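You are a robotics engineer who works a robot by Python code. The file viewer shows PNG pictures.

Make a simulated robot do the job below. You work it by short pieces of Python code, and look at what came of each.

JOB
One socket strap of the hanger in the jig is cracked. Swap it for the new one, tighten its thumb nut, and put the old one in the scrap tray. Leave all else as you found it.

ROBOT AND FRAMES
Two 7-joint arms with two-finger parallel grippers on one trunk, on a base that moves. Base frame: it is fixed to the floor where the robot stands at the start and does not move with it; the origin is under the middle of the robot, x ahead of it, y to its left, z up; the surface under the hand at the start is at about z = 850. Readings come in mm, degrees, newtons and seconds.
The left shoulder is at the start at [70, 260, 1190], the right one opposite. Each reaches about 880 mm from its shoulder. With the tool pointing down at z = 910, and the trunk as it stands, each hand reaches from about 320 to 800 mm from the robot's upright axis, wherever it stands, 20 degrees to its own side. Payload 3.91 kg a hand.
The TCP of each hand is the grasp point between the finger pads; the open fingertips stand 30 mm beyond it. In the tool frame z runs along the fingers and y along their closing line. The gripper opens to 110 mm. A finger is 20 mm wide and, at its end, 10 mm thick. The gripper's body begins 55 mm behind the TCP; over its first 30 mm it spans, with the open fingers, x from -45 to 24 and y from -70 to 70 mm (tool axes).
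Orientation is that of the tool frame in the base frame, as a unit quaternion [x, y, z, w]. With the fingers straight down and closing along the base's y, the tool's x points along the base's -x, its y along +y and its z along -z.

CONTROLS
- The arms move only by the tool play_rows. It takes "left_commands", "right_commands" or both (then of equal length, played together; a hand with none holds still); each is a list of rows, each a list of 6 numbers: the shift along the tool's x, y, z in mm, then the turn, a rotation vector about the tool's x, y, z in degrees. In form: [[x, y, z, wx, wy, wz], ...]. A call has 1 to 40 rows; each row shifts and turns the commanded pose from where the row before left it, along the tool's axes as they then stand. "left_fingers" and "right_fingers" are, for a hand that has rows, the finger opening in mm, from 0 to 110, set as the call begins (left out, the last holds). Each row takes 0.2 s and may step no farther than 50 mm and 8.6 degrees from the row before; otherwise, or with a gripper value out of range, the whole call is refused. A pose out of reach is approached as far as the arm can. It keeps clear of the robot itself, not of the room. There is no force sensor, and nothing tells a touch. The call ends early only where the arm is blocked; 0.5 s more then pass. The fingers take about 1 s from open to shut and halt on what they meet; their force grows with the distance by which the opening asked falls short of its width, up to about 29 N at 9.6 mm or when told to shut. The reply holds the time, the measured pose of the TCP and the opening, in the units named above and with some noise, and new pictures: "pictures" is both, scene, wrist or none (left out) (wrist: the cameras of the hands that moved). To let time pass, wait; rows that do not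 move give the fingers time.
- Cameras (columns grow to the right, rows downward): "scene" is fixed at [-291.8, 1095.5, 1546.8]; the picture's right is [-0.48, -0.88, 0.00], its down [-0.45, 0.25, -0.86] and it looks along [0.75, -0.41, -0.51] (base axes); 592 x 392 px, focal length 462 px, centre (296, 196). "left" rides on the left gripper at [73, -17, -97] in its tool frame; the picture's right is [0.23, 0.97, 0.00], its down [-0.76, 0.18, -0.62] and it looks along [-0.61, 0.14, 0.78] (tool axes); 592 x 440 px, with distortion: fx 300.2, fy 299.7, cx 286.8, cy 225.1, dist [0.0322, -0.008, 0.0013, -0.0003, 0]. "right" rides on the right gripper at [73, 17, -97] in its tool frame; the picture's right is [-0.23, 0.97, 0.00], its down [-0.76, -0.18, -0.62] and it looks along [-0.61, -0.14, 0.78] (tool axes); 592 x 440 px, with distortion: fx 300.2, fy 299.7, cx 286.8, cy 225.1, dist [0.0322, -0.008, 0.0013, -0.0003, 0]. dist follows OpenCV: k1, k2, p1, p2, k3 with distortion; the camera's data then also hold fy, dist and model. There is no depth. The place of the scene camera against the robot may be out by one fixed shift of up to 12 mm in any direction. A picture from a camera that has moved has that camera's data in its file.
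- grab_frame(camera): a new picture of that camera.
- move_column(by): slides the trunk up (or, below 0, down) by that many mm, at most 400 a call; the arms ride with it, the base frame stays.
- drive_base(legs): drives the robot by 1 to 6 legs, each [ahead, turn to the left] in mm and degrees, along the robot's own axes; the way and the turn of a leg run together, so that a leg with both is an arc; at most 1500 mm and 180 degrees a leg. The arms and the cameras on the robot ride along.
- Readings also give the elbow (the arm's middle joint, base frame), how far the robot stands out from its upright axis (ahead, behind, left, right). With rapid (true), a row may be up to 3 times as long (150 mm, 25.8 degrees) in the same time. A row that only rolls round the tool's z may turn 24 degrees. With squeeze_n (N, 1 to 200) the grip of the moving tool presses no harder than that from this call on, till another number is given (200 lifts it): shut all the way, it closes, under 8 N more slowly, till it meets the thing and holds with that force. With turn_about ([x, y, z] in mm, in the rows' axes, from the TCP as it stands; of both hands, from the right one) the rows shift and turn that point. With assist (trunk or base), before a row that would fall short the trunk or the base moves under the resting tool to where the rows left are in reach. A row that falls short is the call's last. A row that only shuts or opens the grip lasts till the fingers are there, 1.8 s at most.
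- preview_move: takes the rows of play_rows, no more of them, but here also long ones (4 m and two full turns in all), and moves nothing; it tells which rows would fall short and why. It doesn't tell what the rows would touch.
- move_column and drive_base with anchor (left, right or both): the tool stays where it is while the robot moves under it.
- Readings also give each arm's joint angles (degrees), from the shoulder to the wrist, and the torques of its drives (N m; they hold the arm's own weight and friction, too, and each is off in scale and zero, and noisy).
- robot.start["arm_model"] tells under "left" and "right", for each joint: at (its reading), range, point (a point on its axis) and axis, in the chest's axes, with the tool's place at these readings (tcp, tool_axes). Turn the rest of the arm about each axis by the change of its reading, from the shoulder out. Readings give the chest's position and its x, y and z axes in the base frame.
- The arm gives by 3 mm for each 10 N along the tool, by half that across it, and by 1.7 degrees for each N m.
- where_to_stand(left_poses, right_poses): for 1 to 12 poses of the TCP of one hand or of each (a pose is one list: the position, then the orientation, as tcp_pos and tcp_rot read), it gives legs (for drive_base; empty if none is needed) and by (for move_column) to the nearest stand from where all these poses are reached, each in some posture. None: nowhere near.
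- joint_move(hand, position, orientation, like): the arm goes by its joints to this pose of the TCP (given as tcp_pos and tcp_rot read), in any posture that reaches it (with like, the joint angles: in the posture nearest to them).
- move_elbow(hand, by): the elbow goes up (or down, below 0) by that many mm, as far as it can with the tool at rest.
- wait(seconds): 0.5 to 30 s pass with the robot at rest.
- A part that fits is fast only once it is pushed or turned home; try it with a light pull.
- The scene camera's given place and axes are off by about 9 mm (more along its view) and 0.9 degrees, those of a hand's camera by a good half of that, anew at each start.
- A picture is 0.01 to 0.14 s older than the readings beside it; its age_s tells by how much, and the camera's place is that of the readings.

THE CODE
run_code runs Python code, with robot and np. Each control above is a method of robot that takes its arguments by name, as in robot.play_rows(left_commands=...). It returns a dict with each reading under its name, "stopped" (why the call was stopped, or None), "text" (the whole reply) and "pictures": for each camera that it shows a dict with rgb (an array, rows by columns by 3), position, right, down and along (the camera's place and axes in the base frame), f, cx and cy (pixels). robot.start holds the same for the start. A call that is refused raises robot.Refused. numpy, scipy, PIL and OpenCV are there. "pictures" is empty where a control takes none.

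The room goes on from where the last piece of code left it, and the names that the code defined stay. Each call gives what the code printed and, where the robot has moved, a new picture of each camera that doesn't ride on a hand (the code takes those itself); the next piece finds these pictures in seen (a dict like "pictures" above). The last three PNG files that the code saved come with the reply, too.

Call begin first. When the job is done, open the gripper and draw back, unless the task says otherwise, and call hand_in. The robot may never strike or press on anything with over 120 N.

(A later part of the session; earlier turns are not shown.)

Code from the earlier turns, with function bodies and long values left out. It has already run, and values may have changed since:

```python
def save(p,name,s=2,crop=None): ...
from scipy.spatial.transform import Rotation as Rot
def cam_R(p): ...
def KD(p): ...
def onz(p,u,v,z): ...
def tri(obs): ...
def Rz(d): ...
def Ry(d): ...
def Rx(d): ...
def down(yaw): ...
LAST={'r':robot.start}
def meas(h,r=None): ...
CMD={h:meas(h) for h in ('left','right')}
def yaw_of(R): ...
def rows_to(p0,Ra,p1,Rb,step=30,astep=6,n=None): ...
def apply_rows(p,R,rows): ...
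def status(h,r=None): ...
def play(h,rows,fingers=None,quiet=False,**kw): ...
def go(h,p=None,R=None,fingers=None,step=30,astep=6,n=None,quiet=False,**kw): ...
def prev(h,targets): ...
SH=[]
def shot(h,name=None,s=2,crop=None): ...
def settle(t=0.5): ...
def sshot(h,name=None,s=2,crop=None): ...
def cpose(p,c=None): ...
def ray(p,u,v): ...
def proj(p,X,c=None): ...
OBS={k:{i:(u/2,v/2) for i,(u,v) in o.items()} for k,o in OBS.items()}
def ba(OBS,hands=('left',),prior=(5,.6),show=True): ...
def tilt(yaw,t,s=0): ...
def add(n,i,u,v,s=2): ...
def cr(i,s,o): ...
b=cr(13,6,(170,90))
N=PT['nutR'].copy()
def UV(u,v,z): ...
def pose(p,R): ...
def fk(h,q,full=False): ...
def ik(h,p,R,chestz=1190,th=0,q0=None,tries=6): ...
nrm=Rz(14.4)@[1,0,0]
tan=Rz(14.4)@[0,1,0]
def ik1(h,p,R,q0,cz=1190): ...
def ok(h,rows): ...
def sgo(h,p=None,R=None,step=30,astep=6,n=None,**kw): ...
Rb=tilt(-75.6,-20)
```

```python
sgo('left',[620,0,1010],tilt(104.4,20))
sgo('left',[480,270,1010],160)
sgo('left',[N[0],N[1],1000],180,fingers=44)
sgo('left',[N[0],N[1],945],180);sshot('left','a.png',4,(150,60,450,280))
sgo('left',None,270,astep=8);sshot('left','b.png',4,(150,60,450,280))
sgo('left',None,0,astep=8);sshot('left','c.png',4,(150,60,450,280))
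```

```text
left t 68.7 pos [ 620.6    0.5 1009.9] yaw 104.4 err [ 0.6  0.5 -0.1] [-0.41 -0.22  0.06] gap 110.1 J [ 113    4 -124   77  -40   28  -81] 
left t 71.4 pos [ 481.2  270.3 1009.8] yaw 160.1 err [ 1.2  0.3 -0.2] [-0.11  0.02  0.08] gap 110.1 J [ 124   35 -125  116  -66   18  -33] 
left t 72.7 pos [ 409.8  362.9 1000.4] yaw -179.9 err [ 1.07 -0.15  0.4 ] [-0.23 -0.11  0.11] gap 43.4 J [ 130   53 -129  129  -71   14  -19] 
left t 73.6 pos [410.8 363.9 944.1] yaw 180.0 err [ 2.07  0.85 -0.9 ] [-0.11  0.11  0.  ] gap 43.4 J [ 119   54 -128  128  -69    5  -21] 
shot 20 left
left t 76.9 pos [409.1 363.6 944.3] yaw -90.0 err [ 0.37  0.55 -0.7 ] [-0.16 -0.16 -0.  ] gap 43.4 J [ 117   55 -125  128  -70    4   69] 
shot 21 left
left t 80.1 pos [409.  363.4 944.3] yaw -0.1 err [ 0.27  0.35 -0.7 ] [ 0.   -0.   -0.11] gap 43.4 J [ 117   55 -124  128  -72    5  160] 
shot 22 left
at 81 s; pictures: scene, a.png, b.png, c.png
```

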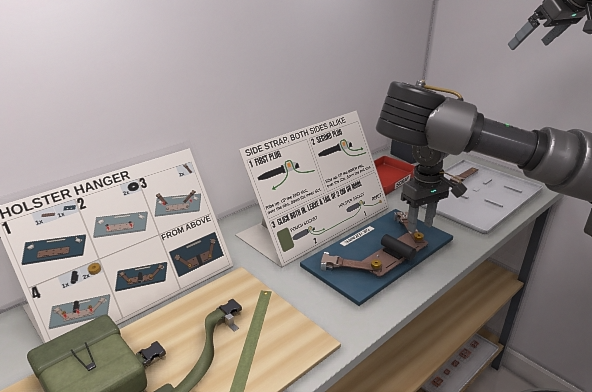

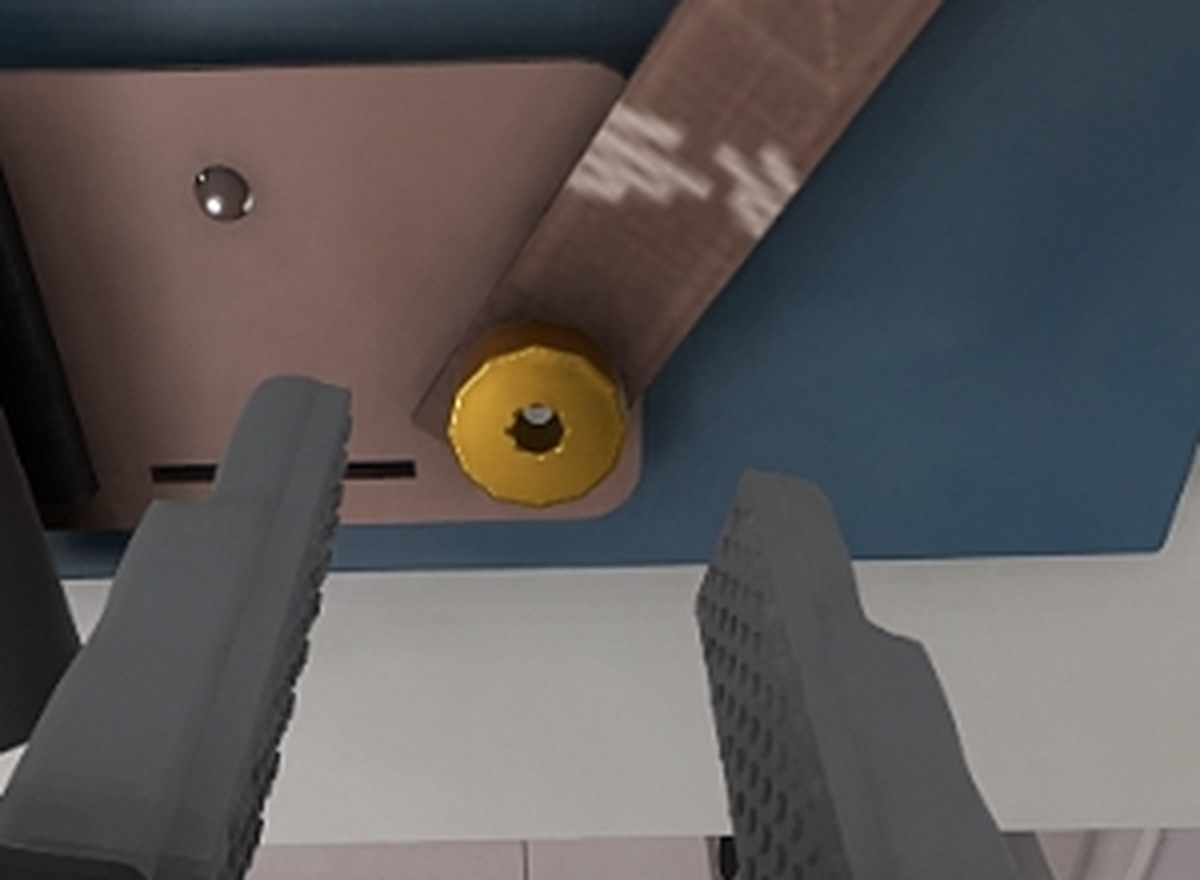

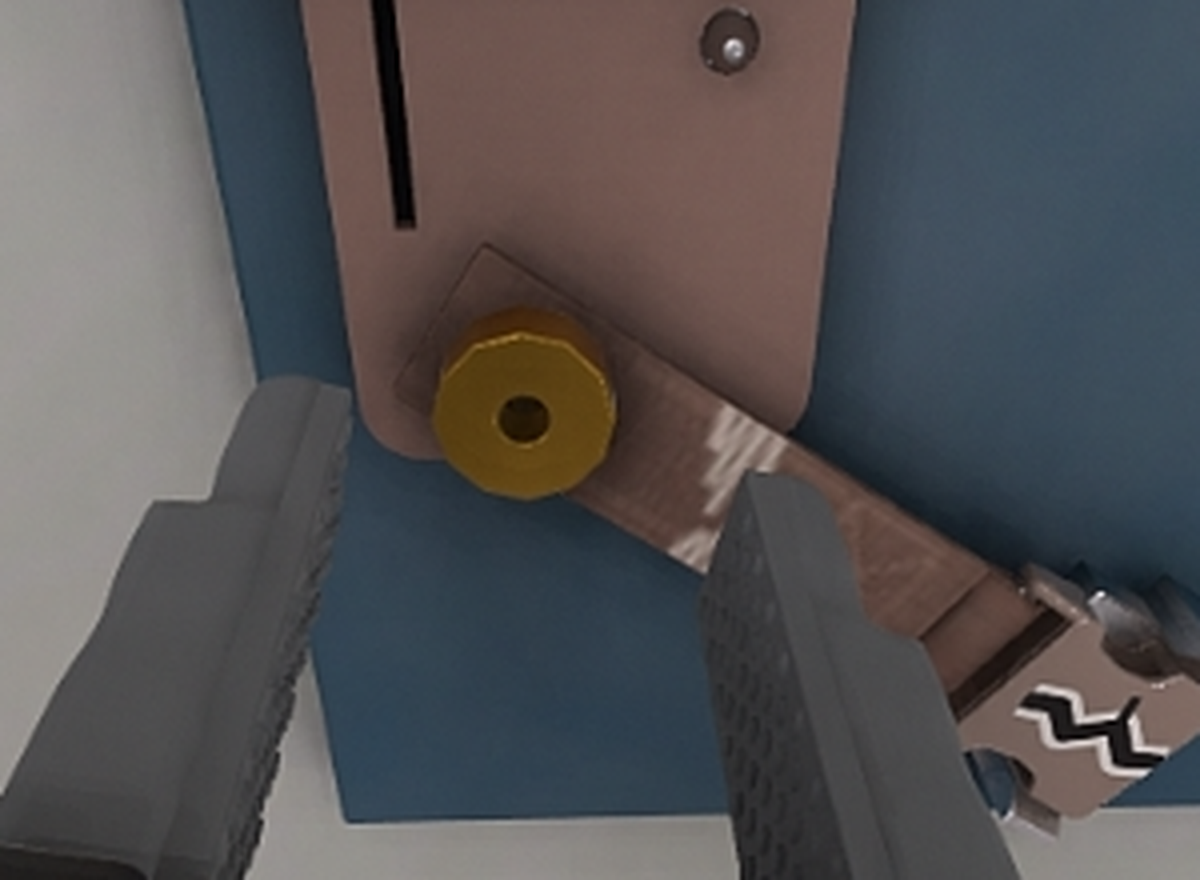

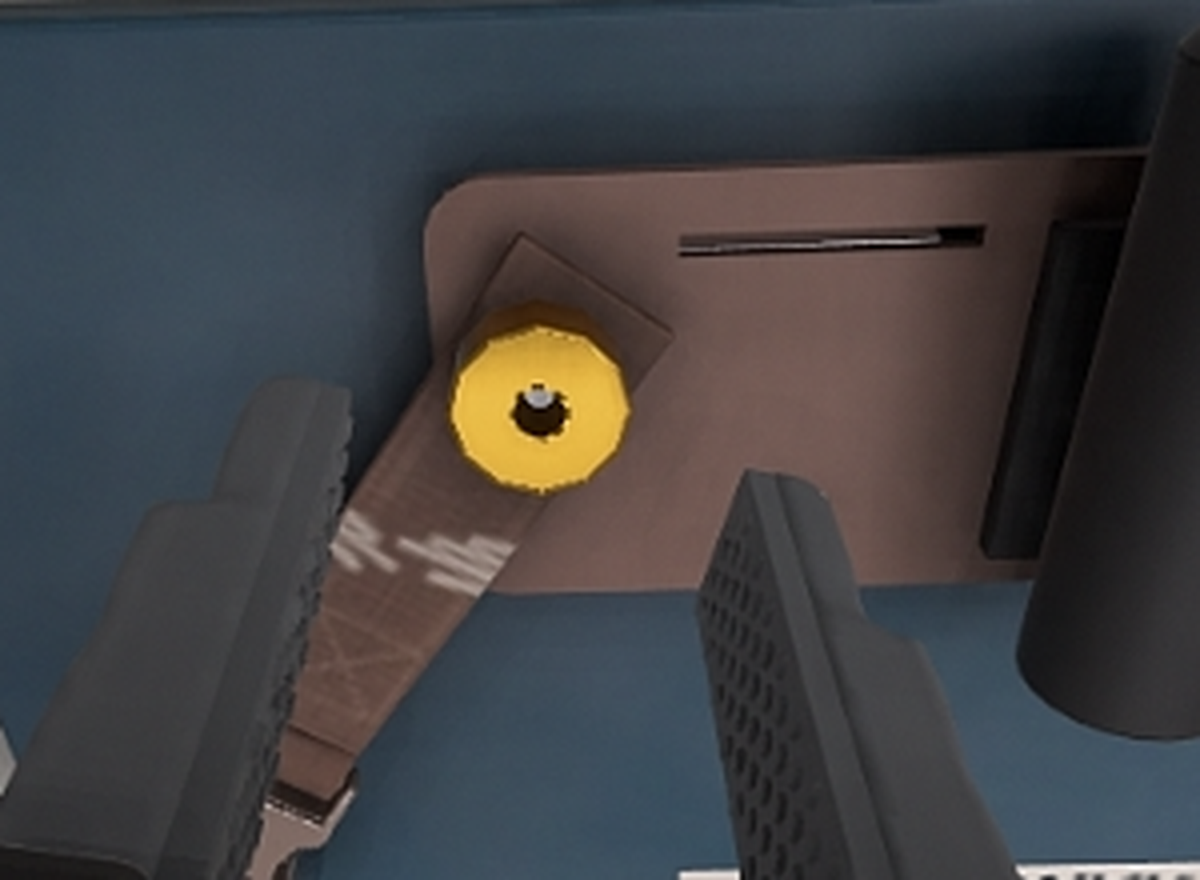

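```python
C4=lambda i:cr(i,4,(150,60))
obs=[C4(20)(537,428),C4(21)(524,417),C4(22)(540,411)]
print(tri(obs),[onz(*o,893.3) for o in obs],[SH[i]['tcp'][0] for i in (20,21,22)])
def tray_tool(p,u,v):
    o,d=ray(p,u,v);tp,tR=p['tcp'];return tR.T@(o-tp),tR.T@d
def fing(uv110,uv43,sgn):
    o,d1=tray_tool(SH[22],uv110[0]/2,uv110[1]/2);_,d2=tray_tool(*C4(22)(*uv43))
    s=np.linalg.lstsq(np.array([d1,-d2]).T,np.array([0,sgn*33.35,0]),rcond=None)[0]
    return o+s[0]*d1,o+s[1]*d2
print(tray_tool(SH[22],0,0)[0])
print(fing((317,283),(349,391),-1),fing((321,358),(342,518),-1),fing((808,383),(748,470),1),fing((774,443),(697,601),1),sep='\n')
cn=onz(*obs[2],893.3)
for uv in ((540,326),(584,335),(617,366),(631,410),(541,494),(450,411),(463,367)):
    X=onz(*C4(22)(*uv),893)-cn;print(np.degrees(np.arctan2(X[1],X[0]))%30,np.linalg.norm(X[:2]))
print('post',tri([C4(20)(537,412),C4(22)(538,397),b(246,263)]))
```

```text
(array([408.25, 363.09, 893.19]), [0.67, 0.36, 0.4]) [array([408.33, 363.77, 893.3 ]), array([408.38, 362.77, 893.3 ]), array([408.04, 362.7 , 893.3 ])] [array([410.8, 363.7, 944.5]), array([409.1, 363.6, 944.4]), array([409.1, 363.3, 944.4])]
[ 70.25 -14.91 -91.42]
(array([  8.71, -57.01,  31.47]), array([  8.55, -23.66,  31.39]))
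(array([ -7.47, -55.74,  27.98]), array([ -6.23, -22.46,  28.76]))
(array([ 8.22, 55.77, 31.12]), array([ 8.59, 22.42, 31.31]))
(array([-10.11,  55.26,  30.9 ]), array([-10.16,  21.91,  30.87]))
11.913902927928888 11.354145053591862
13.70992508993109 11.582405433930328
14.007269483057087 11.502657877696922
12.07145369475522 11.805722247110076
12.528663847140146 12.522455132574487
12.88835644665589 11.6838296787343
10.727884903221835 11.396445608945216
post (array([408.51, 363.03, 888.35]), [0.82, 0.52, 0.38])
at 81 s; pictures: none, as the robot has not moved
```

```python
N=np.array([408.3,363.1,893.3])
def fine(p,R=None,h='left',tol=0.25,it=4,quiet=False,rot=True):
    p=np.array(p,float)
    if R is None: R=CMD[h][1]
    elif np.isscalar(R): R=down(R)
    for k in range(it):
        settle();m,Rm=meas(h)
        er=np.degrees(Rot.from_matrix(R@Rm.T).magnitude())
        if np.abs(m-p).max()<=tol and (er<0.4 or not rot): break
        play(h,rows_to(m,Rm if (er>=0.4 and rot) else R,p,R,10,3),quiet=True)
    else: settle()
    CMD[h]=(p,R)
    if not quiet: status(h)
def spin(h,deg,dz=0,step=20,**kw):
    # turn about base vertical with tool pointing down; + = CCW from above
    if dz==0:
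        n=int(np.ceil(abs(deg)/step));rows=[[0,0,0,0,0,-deg/n]]*n
    else:
        n=int(np.ceil(abs(deg)/min(step,8.4)));rows=[[0,0,-dz/n,0,0,-deg/n]]*n
    return play(h,rows,**kw)
def grip(h,g,**kw):
    return play(h,[[0,0,0,0,0,0]],fingers=g,**kw)
spin('left',-302.5)
sgo('left',[N[0],N[1],930],57.5,step=10);fine([N[0],N[1],930],57.5)
sgo('left',[N[0],N[1],915.5],57.5,step=5);fine([N[0],N[1],915.5],57.5)
shot('left','a.png',4,(150,100,450,320))
```

```text
left t 84.3 pos [409.3 362.2 944.8] yaw 57.4 err [ 0.57 -0.85 -0.2 ] [-0.05 -0.16 -0.11] gap 43.4 J [ 120   53 -129  128  -68    5 -143] 
left t 85.1 pos [408.3 362.5 929.8] yaw 57.4 err [ 0.  -0.6 -0.2] [ 0.   -0.   -0.11] gap 43.4 J [ 118   53 -130  128  -67    3 -143] 
left t 89.6 pos [410.5 362.6 931.9] yaw 57.4 err [ 2.2 -0.5  1.9] [ 0.    0.   -0.11] gap 43.4 J [ 118   53 -129  128  -67    3 -143] 
left t 90.7 pos [411.4 362.4 916.8] yaw 57.4 err [ 3.1 -0.7  1.3] [ 0.    0.   -0.11] gap 43.4 J [ 113   54 -126  127  -69    1 -144] 
left t 95.4 pos [408.  363.8 915.4] yaw 57.4 err [-0.3  0.7 -0.1] [ 0.    0.   -0.11] gap 43.4 J [ 112   54 -126  127  -69    0 -144] 
shot 23 left
at 95 s; pictures: scene, a.png
```

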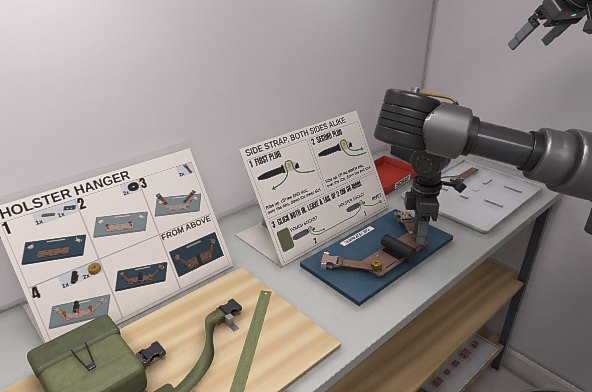

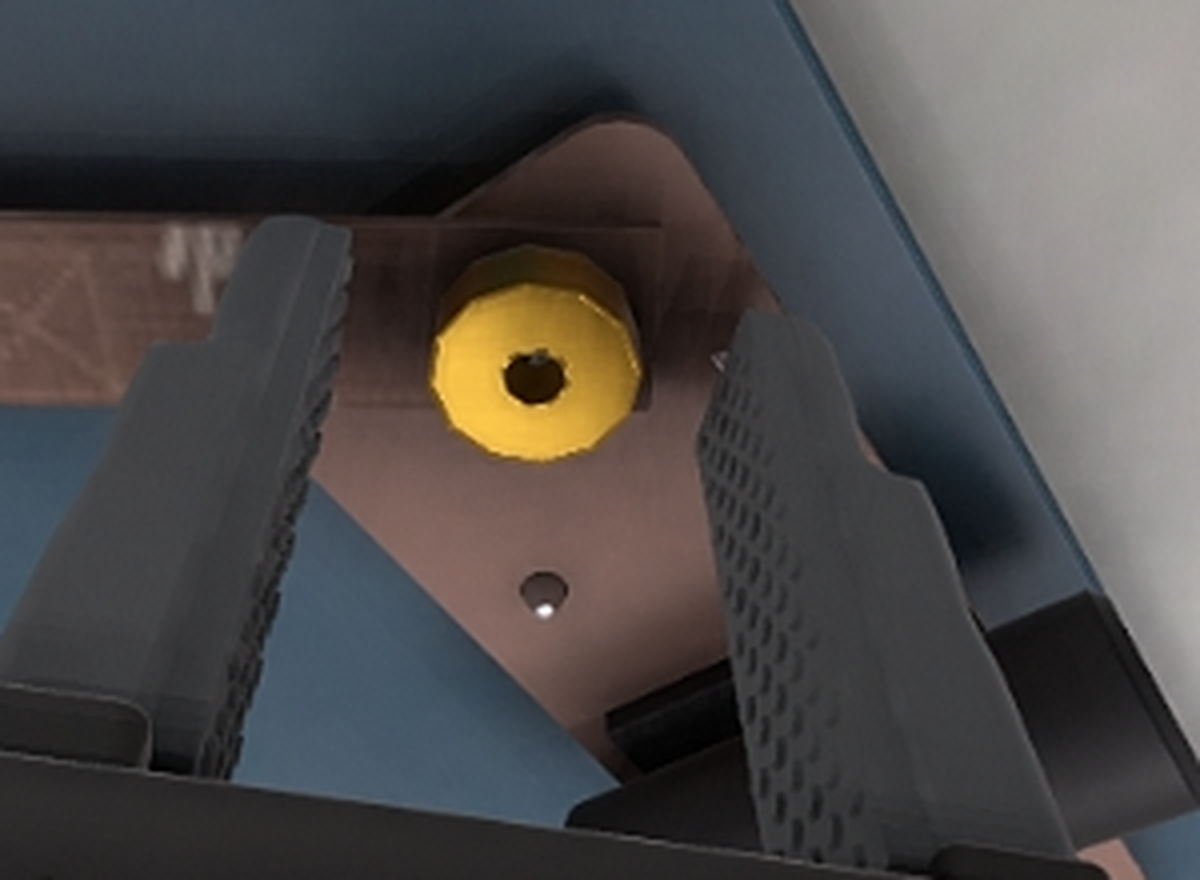

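```python
def stepb(d,h='left',nw=2):
    R=CMD[h][1]
    r=play(h,[list(map(float,R.T@np.array(d,float)))+[0,0,0]],quiet=True)
    out=[meas(h)[0]-N]
    for k in range(nw): settle();out.append(meas(h)[0]-N)
    print(d,'cmd',CMD[h][0]-N,'|',*out,np.array(LAST['r']['left_joint angles']))
stepb([0,0,15],nw=5)
for d in ([0,0,0],[0,0,0],[.5,0,0],[.5,0,0],[-1,0,0],[0,.5,0],[0,.5,0],[0,-1,0],[0,0,.5],[0,0,.5],[0,0,-1],[0,0,0],[0,0,0]): stepb(d)
```

```text
[0, 0, 15] cmd [ 0.   0.  37.2] | [ 0.3  1.4 37.8] [ 0.1  1.3 37.9] [ 0.2  1.3 37.8] [ 0.3  1.4 37.7] [ 0.3  1.4 37.7] [ 0.3  1.4 37.7] [ 114.4   54.7 -124.7  127.8  -70.2    2.2 -143.3]
[0, 0, 0] cmd [ 0.   0.  37.2] | [ 0.3  1.4 37.7] [ 0.3  1.4 37.7] [ 0.3  1.4 37.7] [ 114.4   54.7 -124.7  127.8  -70.2    2.2 -143.3]
[0, 0, 0] cmd [ 0.   0.  37.2] | [ 0.3  1.4 37.7] [ 0.3  1.4 37.7] [ 0.3  1.4 37.7] [ 114.4   54.7 -124.7  127.8  -70.2    2.2 -143.3]
[0.5, 0, 0] cmd [ 0.5  0.  37.2] | [ 0.9  0.  36.1] [ 1.  -0.1 36. ] [ 1.  -0.1 36. ] [ 114.3   54.6 -124.7  127.6  -70.2    2.2 -143.4]
[0.5, 0, 0] cmd [ 1.   0.  37.2] | [ 1.  -0.1 36. ] [ 1.  -0.1 36. ] [ 1.  -0.1 36. ] [ 114.3   54.6 -124.7  127.6  -70.2    2.2 -143.4]
[-1, 0, 0] cmd [ 0.   0.  37.2] | [-0.3  1.4 37. ] [-0.4  1.5 37. ] [-0.4  1.5 37. ] [ 114.5   54.8 -124.7  127.8  -70.3    2.3 -143.4]
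[0, 0.5, 0] cmd [ 0.   0.5 37.2] | [-0.3  1.5 37. ] [-0.3  1.7 36.8] [-0.3  1.7 36.8] [ 114.4   54.8 -124.7  127.7  -70.3    2.3 -143.5]
[0, 0.5, 0] cmd [ 0.   1.  37.2] | [-0.3  1.7 36.8] [-0.3  1.7 36.8] [-0.3  1.7 36.8] [ 114.4   54.8 -124.7  127.7  -70.3    2.3 -143.5]
[0, -1, 0] cmd [ 0.   0.  37.2] | [-0.3  1.7 36.8] [-0.3  1.7 36.8] [-0.3  1.7 36.8] [ 114.4   54.8 -124.7  127.7  -70.3    2.3 -143.5]
[0, 0, 0.5] cmd [ 0.   0.  37.7] | [-0.3  1.7 36.8] [-0.3  1.7 36.8] [-0.3  1.7 36.8] [ 114.4   54.8 -124.7  127.7  -70.3    2.3 -143.5]
[0, 0, 0.5] cmd [ 0.   0.  38.2] | [-0.2  1.9 37.5] [-0.3  0.9 38.6] [-0.3  0.9 38.6] [ 114.5   54.9 -124.6  127.7  -70.4    2.4 -143.5]
[0, 0, -1] cmd [ 0.   0.  37.2] | [-0.6 -0.2 36.9] [-0.7 -0.3 36.9] [-0.7 -0.3 36.9] [ 114.3   54.8 -124.6  127.8  -70.3    2.2 -143.4]
[0, 0, 0] cmd [ 0.   0.  37.2] | [-0.6 -0.3 36.9] [-0.6 -0.3 36.9] [-0.6 -0.3 36.9] [ 114.3   54.8 -124.6  127.8  -70.3    2.2 -143.4]
[0, 0, 0] cmd [ 0.   0.  37.2] | [-0.6 -0.3 36.9] [-0.6 -0.3 36.9] [-0.6 -0.3 36.9] [ 114.3   54.8 -124.6  127.8  -70.3    2.2 -143.4]
at 117 s; pictures: scene
```

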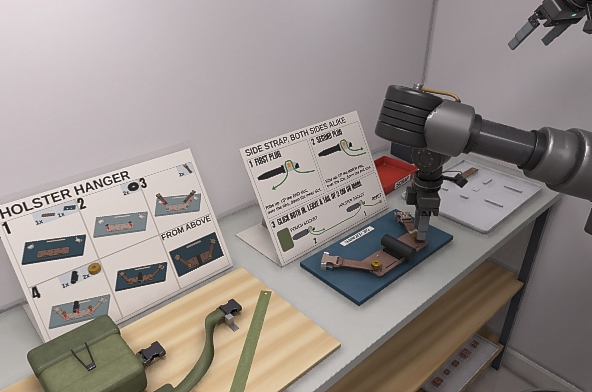

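```python
CMD['left']=(CMD['left'][0]+[0,0.6,0],CMD['left'][1])
sgo('left',[N[0],N[1],915.5],57.5,step=4);settle();status('left')
grip('left',0);settle();status('left')
shot('left','a.png',4,(150,100,450,320))
print(LAST['r']['left_joint torques'])
for k in range(3):
    spin('left',20,step=7);print(LAST['r']['left_joint torques'])
sshot('left','b.png',4,(150,100,450,320))
```

```text
left t 117.8 pos [408. 363. 914.] yaw 57.4 err [-0.3 -0.1 -1.5] [ 0.    0.   -0.11] gap 43.4 J [ 112   54 -125  127  -69    0 -144] 
left t 118.3 pos [407.9 362.9 914.2] yaw 57.4 err [-0.4 -0.2 -1.3] [ 0.    0.   -0.11] gap 43.4 J [ 112   54 -125  127  -69    0 -144] 
left t 119.1 pos [408.1 363.1 914. ] yaw 57.4 err [-0.2 -0.  -1.5] [ 0.    0.   -0.11] gap 22.7 J [ 112   54 -125  127  -69    0 -144] 
left t 119.6 pos [408.1 363.1 914. ] yaw 57.4 err [-0.2 -0.  -1.5] [ 0.    0.   -0.11] gap 22.7 J [ 112   54 -125  127  -69    0 -144] 
shot 24 left
[12.47, -4.01, 7.92, -1.56, -0.11, -0.03, 0.2]
left t 120.6 pos [407.8 362.6 914. ] yaw 77.3 err [-0.5 -0.5 -1.5] [-0.18 -0.14 -0.16] gap 22.7 J [ 113   54 -125  127  -69    1 -124] 
[11.81, -4.4, 7.85, -1.6, -0.36, -0.13, 0.35]
left t 121.6 pos [407.9 362.7 914.1] yaw 97.5 err [-0.4 -0.4 -1.4] [0.   0.   0.04] gap 22.7 J [ 112   55 -124  127  -70    0 -104] 
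[12.07, -3.72, 8.49, -1.61, -0.16, -0.17, 0.38]
left t 122.6 pos [407.6 363.1 914.1] yaw 117.6 err [-0.7 -0.  -1.4] [-0.18 -0.29  0.08] gap 22.7 J [ 112   55 -124  127  -70    0  -84] 
[12.2, -3.65, 7.98, -2.0, -0.12, -0.11, 0.35]
shot 25 left
at 123 s; pictures: scene, a.png, b.png
```

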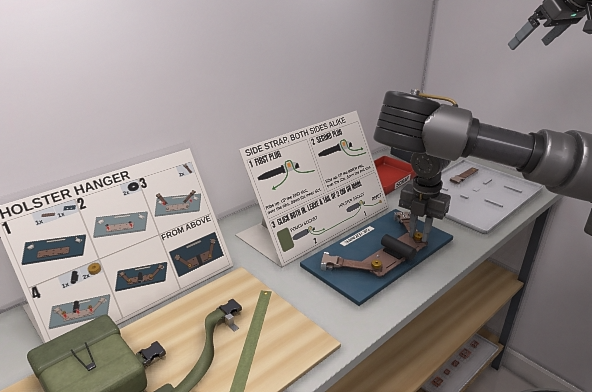

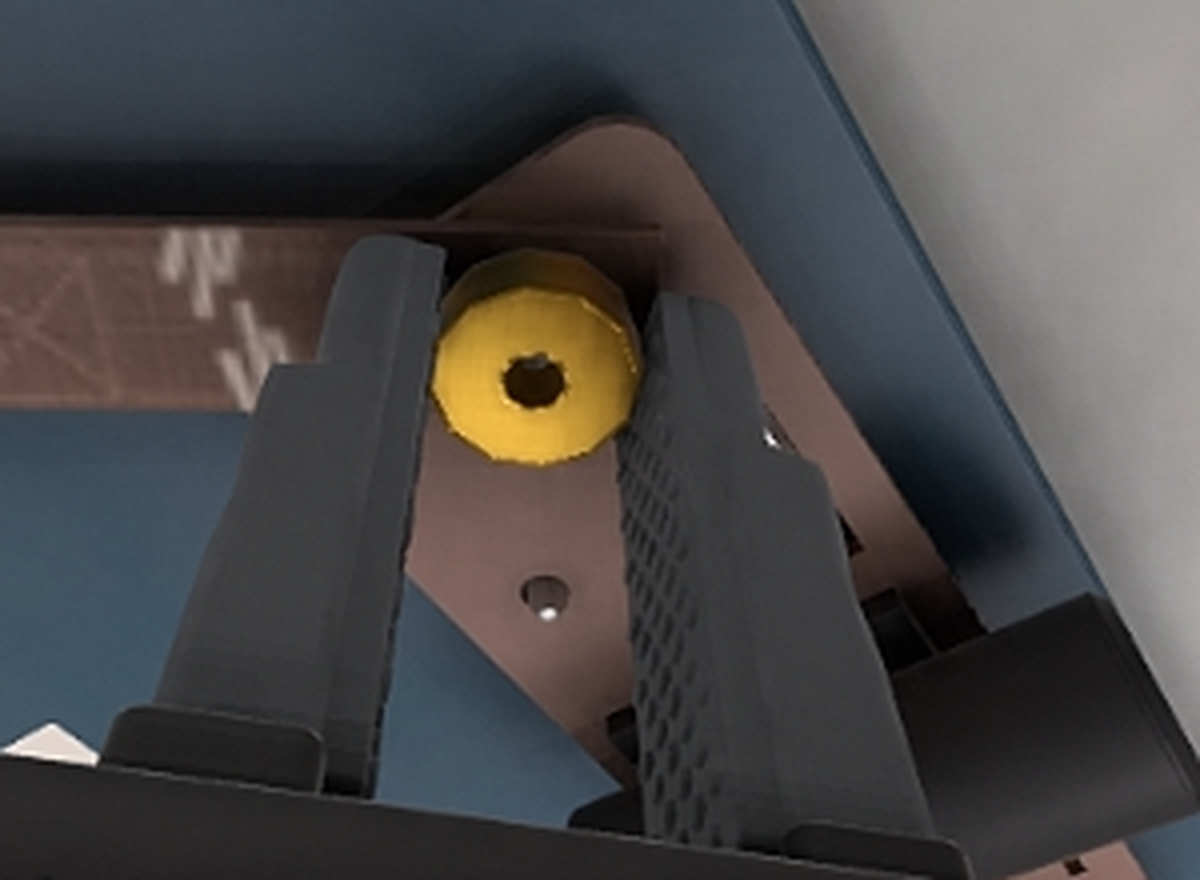

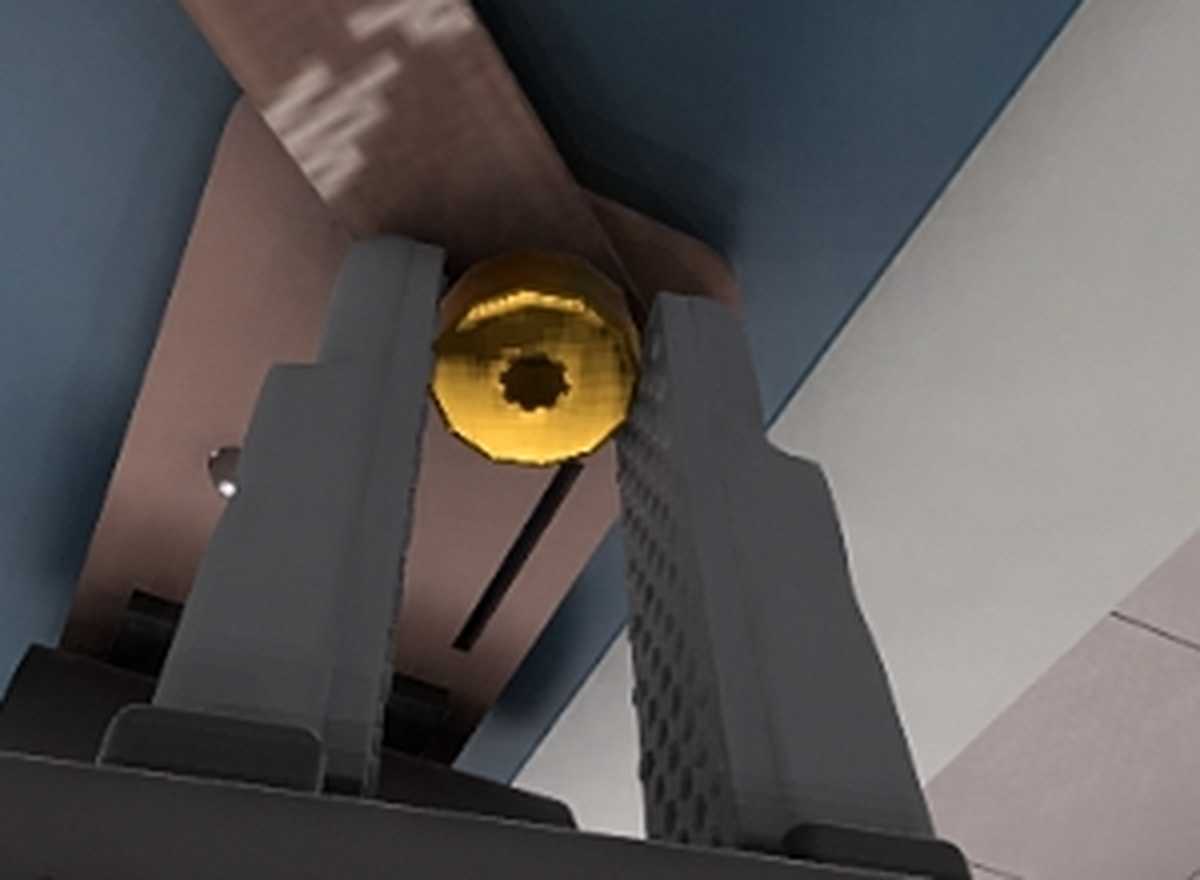

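```python
TURN=60
for k in range(4):
    spin('left',60,step=10);TURN+=60;print(LAST['r']['left_joint torques'])
sshot('left','a.png',4,(150,100,450,320))
def nutpos(p,u,v):
    return onz(p,u,v,893.3)
grip('left',36);settle();status('left')
shot('left','b.png',4,(150,100,450,320))
```

```text
left t 124.8 pos [408.  363.7 916. ] yaw 177.5 err [-0.3  0.6  0.5] [-0.   -0.11 -0.02] gap 22.7 J [ 111   55 -123  127  -71    0  -24] 
[12.25, -3.45, 8.56, -1.14, 0.16, 0.0, 0.23]
left t 126.3 pos [408.3 363.8 916.2] yaw -122.6 err [0.  0.7 0.7] [ 0.11 -0.2  -0.11] gap 22.7 J [ 111   55 -122  127  -71    0   36] 
[12.32, -3.69, 8.82, -1.83, -0.14, -0.02, 0.28]
left t 128.0 pos [408.3 363.5 916.4] yaw -62.4 err [0.  0.4 0.9] [ 0.26 -0.02  0.08] gap 22.7 J [ 110   55 -122  127  -72    0   96] 
[12.47, -4.8, 7.93, -0.83, -0.02, 0.32, 0.21]
left t 129.6 pos [408.5 363.8 916.5] yaw -2.3 err [0.2 0.7 1. ] [0.   0.11 0.21] gap 22.7 J [ 110   56 -121  127  -72    0  156] 
[12.59, -3.99, 7.23, -1.85, 0.03, -0.06, 0.23]
shot 26 left
left t 131.1 pos [408.2 363.4 916. ] yaw -2.3 err [-0.1  0.3  0.5] [0.   0.   0.21] gap 35.9 J [ 110   55 -121  127  -72    0  156] 
left t 131.6 pos [408.3 363.5 916. ] yaw -2.5 err [0.  0.4 0.5] [ 0.    0.11 -0.02] gap 35.9 J [ 110   55 -121  127  -72    0  156] 
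shot 27 left
at 132 s; pictures: scene, a.png, b.png
```

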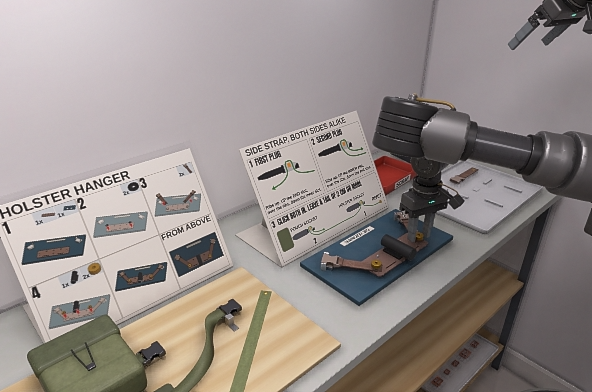

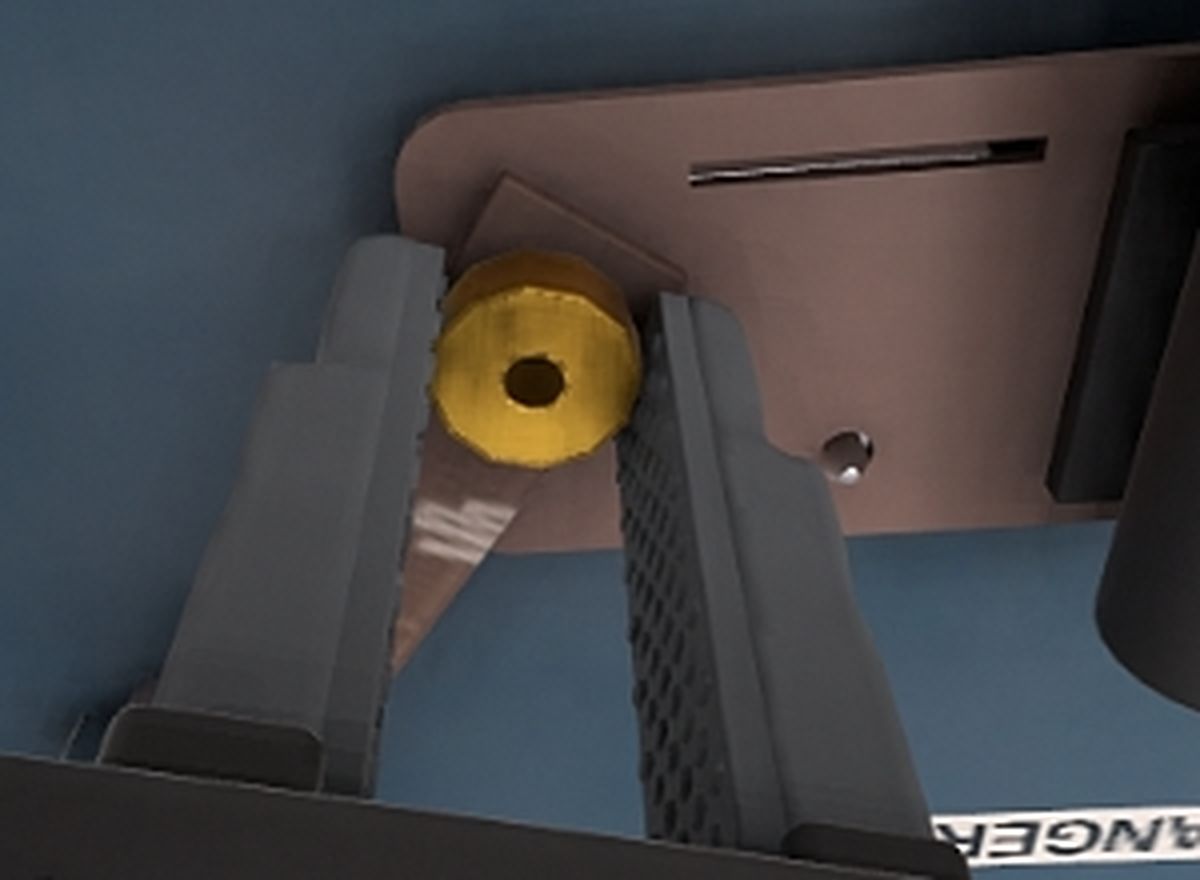

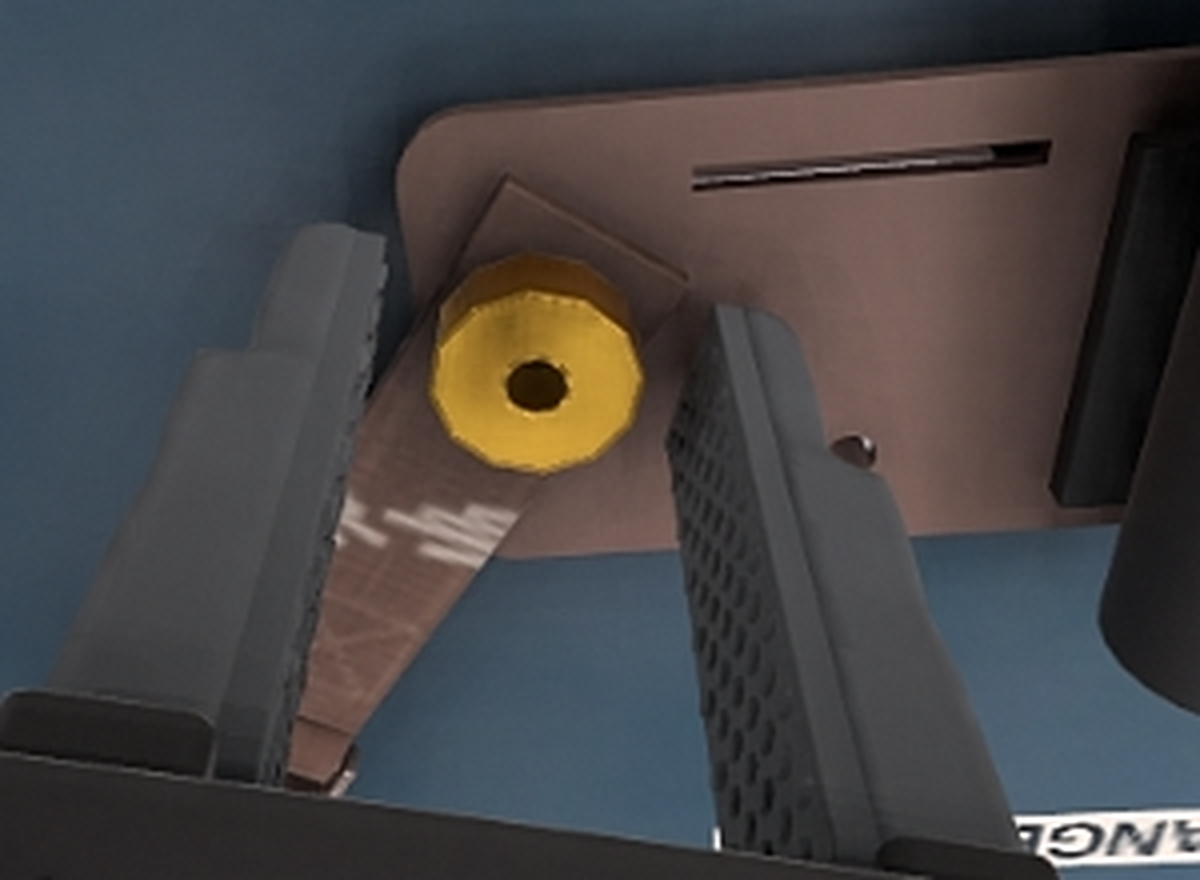

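```python
C5=lambda i:cr(i,4,(150,100))
def height(p,u,v,X):
    o,d=ray(p,u,v);s=((np.array(X[:2])-o[:2])@d[:2])/(d[:2]@d[:2]);Y=o+s*d
    return Y
print('before',height(*C5(23)(534,378),N),height(*C5(24)(534,381),N),height(*C4(22)(540,411),N))
print('after',height(*C5(26)(534,381),N),height(*C5(27)(537,385),N))
print('cornB before',onz(*C4(22)(522,236),882),'after',onz(*C5(27)(508,180),882))
print('cornA before',onz(*C4(22)(673,334),882),'after',onz(*C5(27)(689,283),882))
print('slot before',onz(*C4(22)(679,247),876.5),'after',onz(*C5(27)(692,181),876.5))
```

```text
before [408.93 362.85 891.26] [409.38 362.68 891.2 ] [408.37 362.76 892.62]
after [408.17 363.93 895.33] [408.16 363.95 895.22]
cornB before [390.25 356.56 882.  ] after [391.05 357.8  882.  ]
cornA before [398.79 378.9  882.  ] after [399.82 380.25 882.  ]
slot before [389.17 377.45 876.5 ] after [389.96 378.65 876.5 ]
at 132 s; pictures: none, as the robot has not moved
```

```python
spin('left',-300);sshot('left','a.png',4,(150,100,450,320))
grip('left',0);
spin('left',300,dz=0.8);TURN+=300;settle();status('left')
shot('left','b.png',4,(150,100,450,320))
grip('left',36);sshot('left','c.png',4,(150,100,450,320))
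```

```text
left t 135.0 pos [408.8 363.6 914.4] yaw 57.0 err [ 0.5  0.5 -1.1] [ 0.16 -0.05 -0.53] gap 35.9 J [ 113   54 -125  127  -69    1 -144] 
shot 28 left
left t 136.3 pos [409.1 363.7 914.3] yaw 57.2 err [ 0.8  0.6 -1.2] [ 0.16 -0.05 -0.27] gap 22.3 J [ 113   54 -125  127  -69    1 -144] 
left t 143.9 pos [408.6 363.9 914.9] yaw -2.9 err [ 0.3  0.8 -1.4] [ 0.11 -0.   -0.36] gap 21.2 J [ 109   56 -120  127  -73    0  156] 
left t 144.4 pos [408.6 364.  914.9] yaw -2.9 err [ 0.3  0.9 -1.4] [ 0.11 -0.   -0.36] gap 21.2 J [ 109   56 -120  127  -73    0  156] 
shot 29 left
left t 144.9 pos [408.8 363.8 916.2] yaw -2.9 err [ 0.5  0.7 -0.1] [ 0.11 -0.   -0.36] gap 36.2 J [ 109   56 -120  127  -73    0  156] 
shot 30 left
at 145 s; pictures: scene, a.png, b.png, c.png
```

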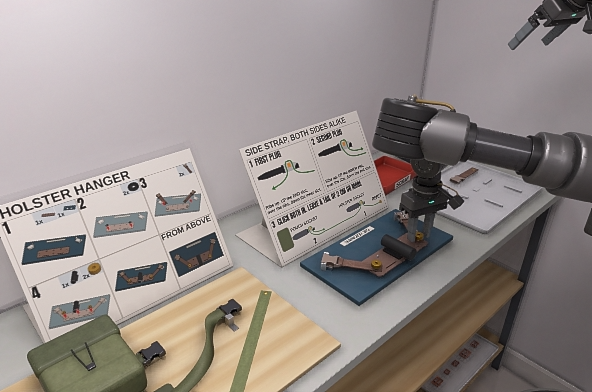

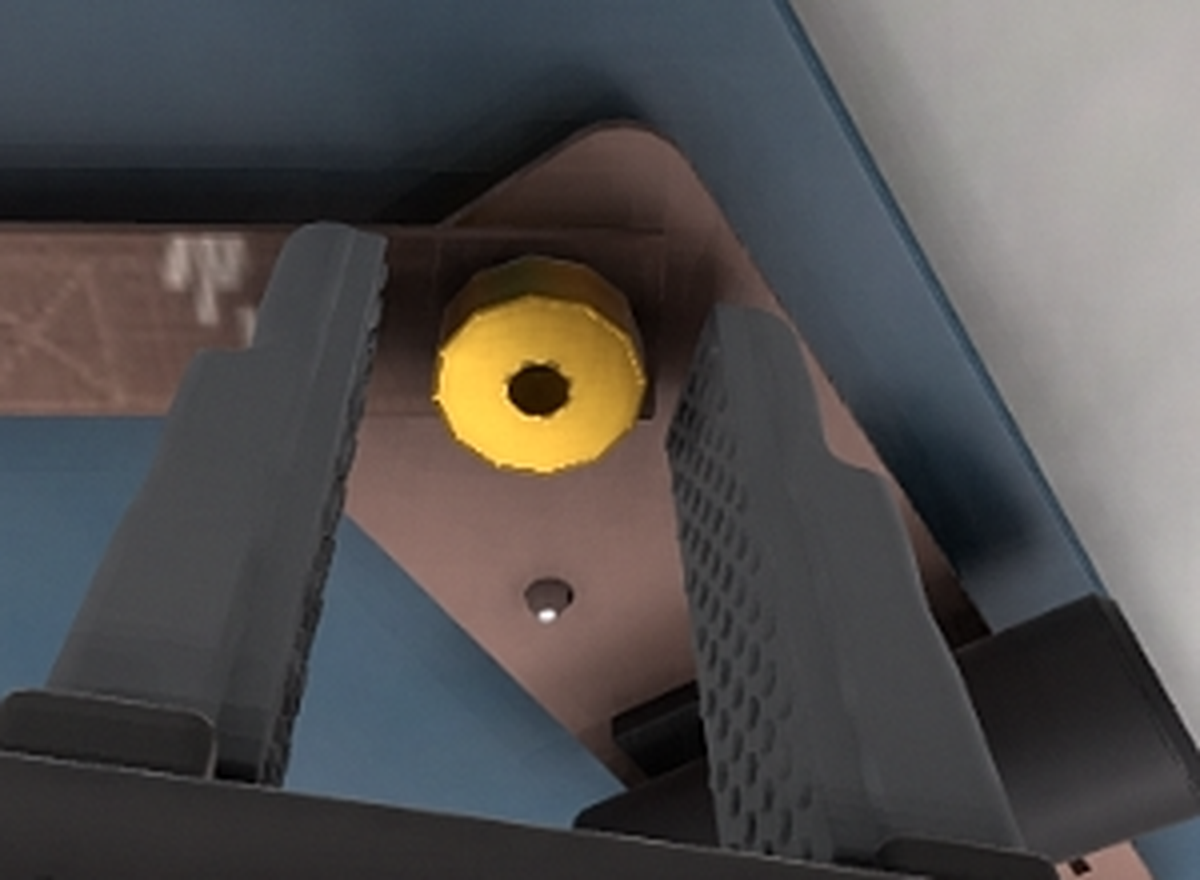

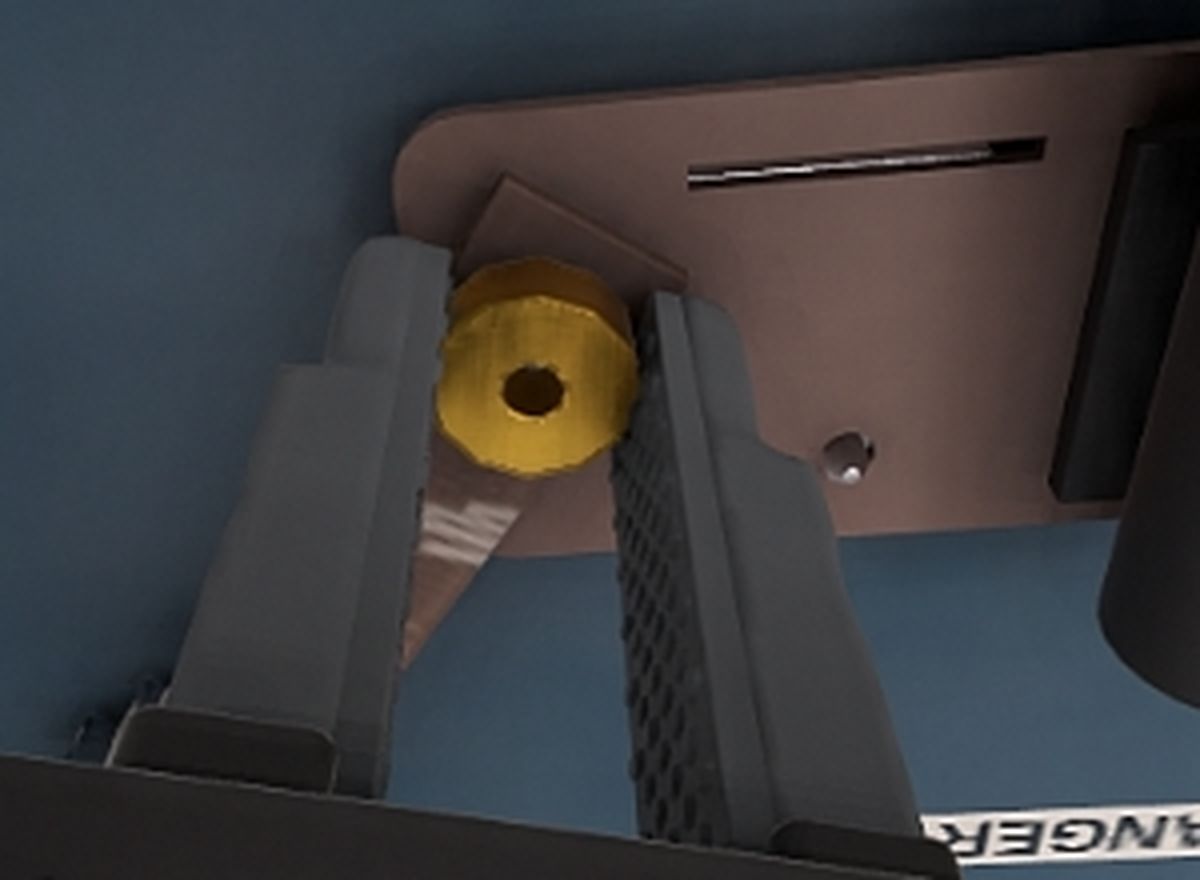

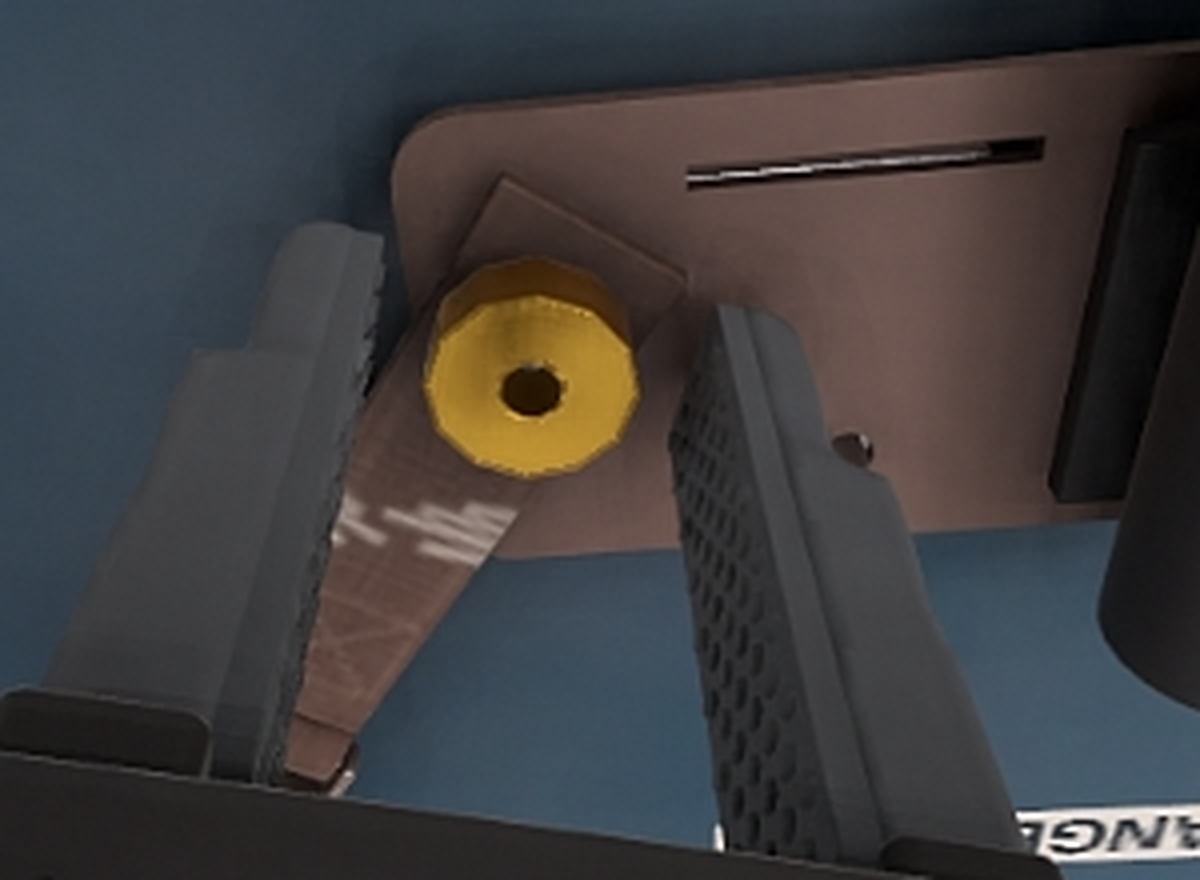

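```python
spin('left',-300);
grip('left',0);
spin('left',300,dz=1.0);TURN+=300
sshot('left','a.png',4,(150,100,450,320))
z0=CMD['left'][0].copy()
sgo('left',z0+[0,0,2.5],step=1.3);sshot('left','b.png',4,(150,100,450,320));print(LAST['r']['left_joint torques'])
```

```text
left t 148.9 pos [407.2 362.1 915.5] yaw 57.1 err [-1.1 -1.  -0.8] [ 0.06 -0.1  -0.43] gap 36.2 J [ 112   54 -125  127  -69    0 -144] 
left t 149.7 pos [408.1 362.9 915.3] yaw 57.1 err [-0.2 -0.2 -1. ] [ 0.06 -0.1  -0.43] gap 22.7 J [ 112   54 -125  127  -69    1 -144] 
left t 157.3 pos [407.7 363.5 916.7] yaw -2.5 err [-0.6  0.4 -0.6] [ 0.12  0.11 -0.02] gap 22.7 J [ 110   55 -121  127  -72    1  156] 
shot 31 left
left t 158.9 pos [408.4 364.2 918.9] yaw -2.7 err [ 0.1  1.1 -0.9] [-0.23  0.12 -0.25] gap 22.7 J [ 110   56 -121  127  -72    1  156] 
shot 32 left
[12.86, -4.9, 8.84, -1.31, -0.18, 0.05, 0.25]
at 159 s; pictures: scene, a.png, b.png
```

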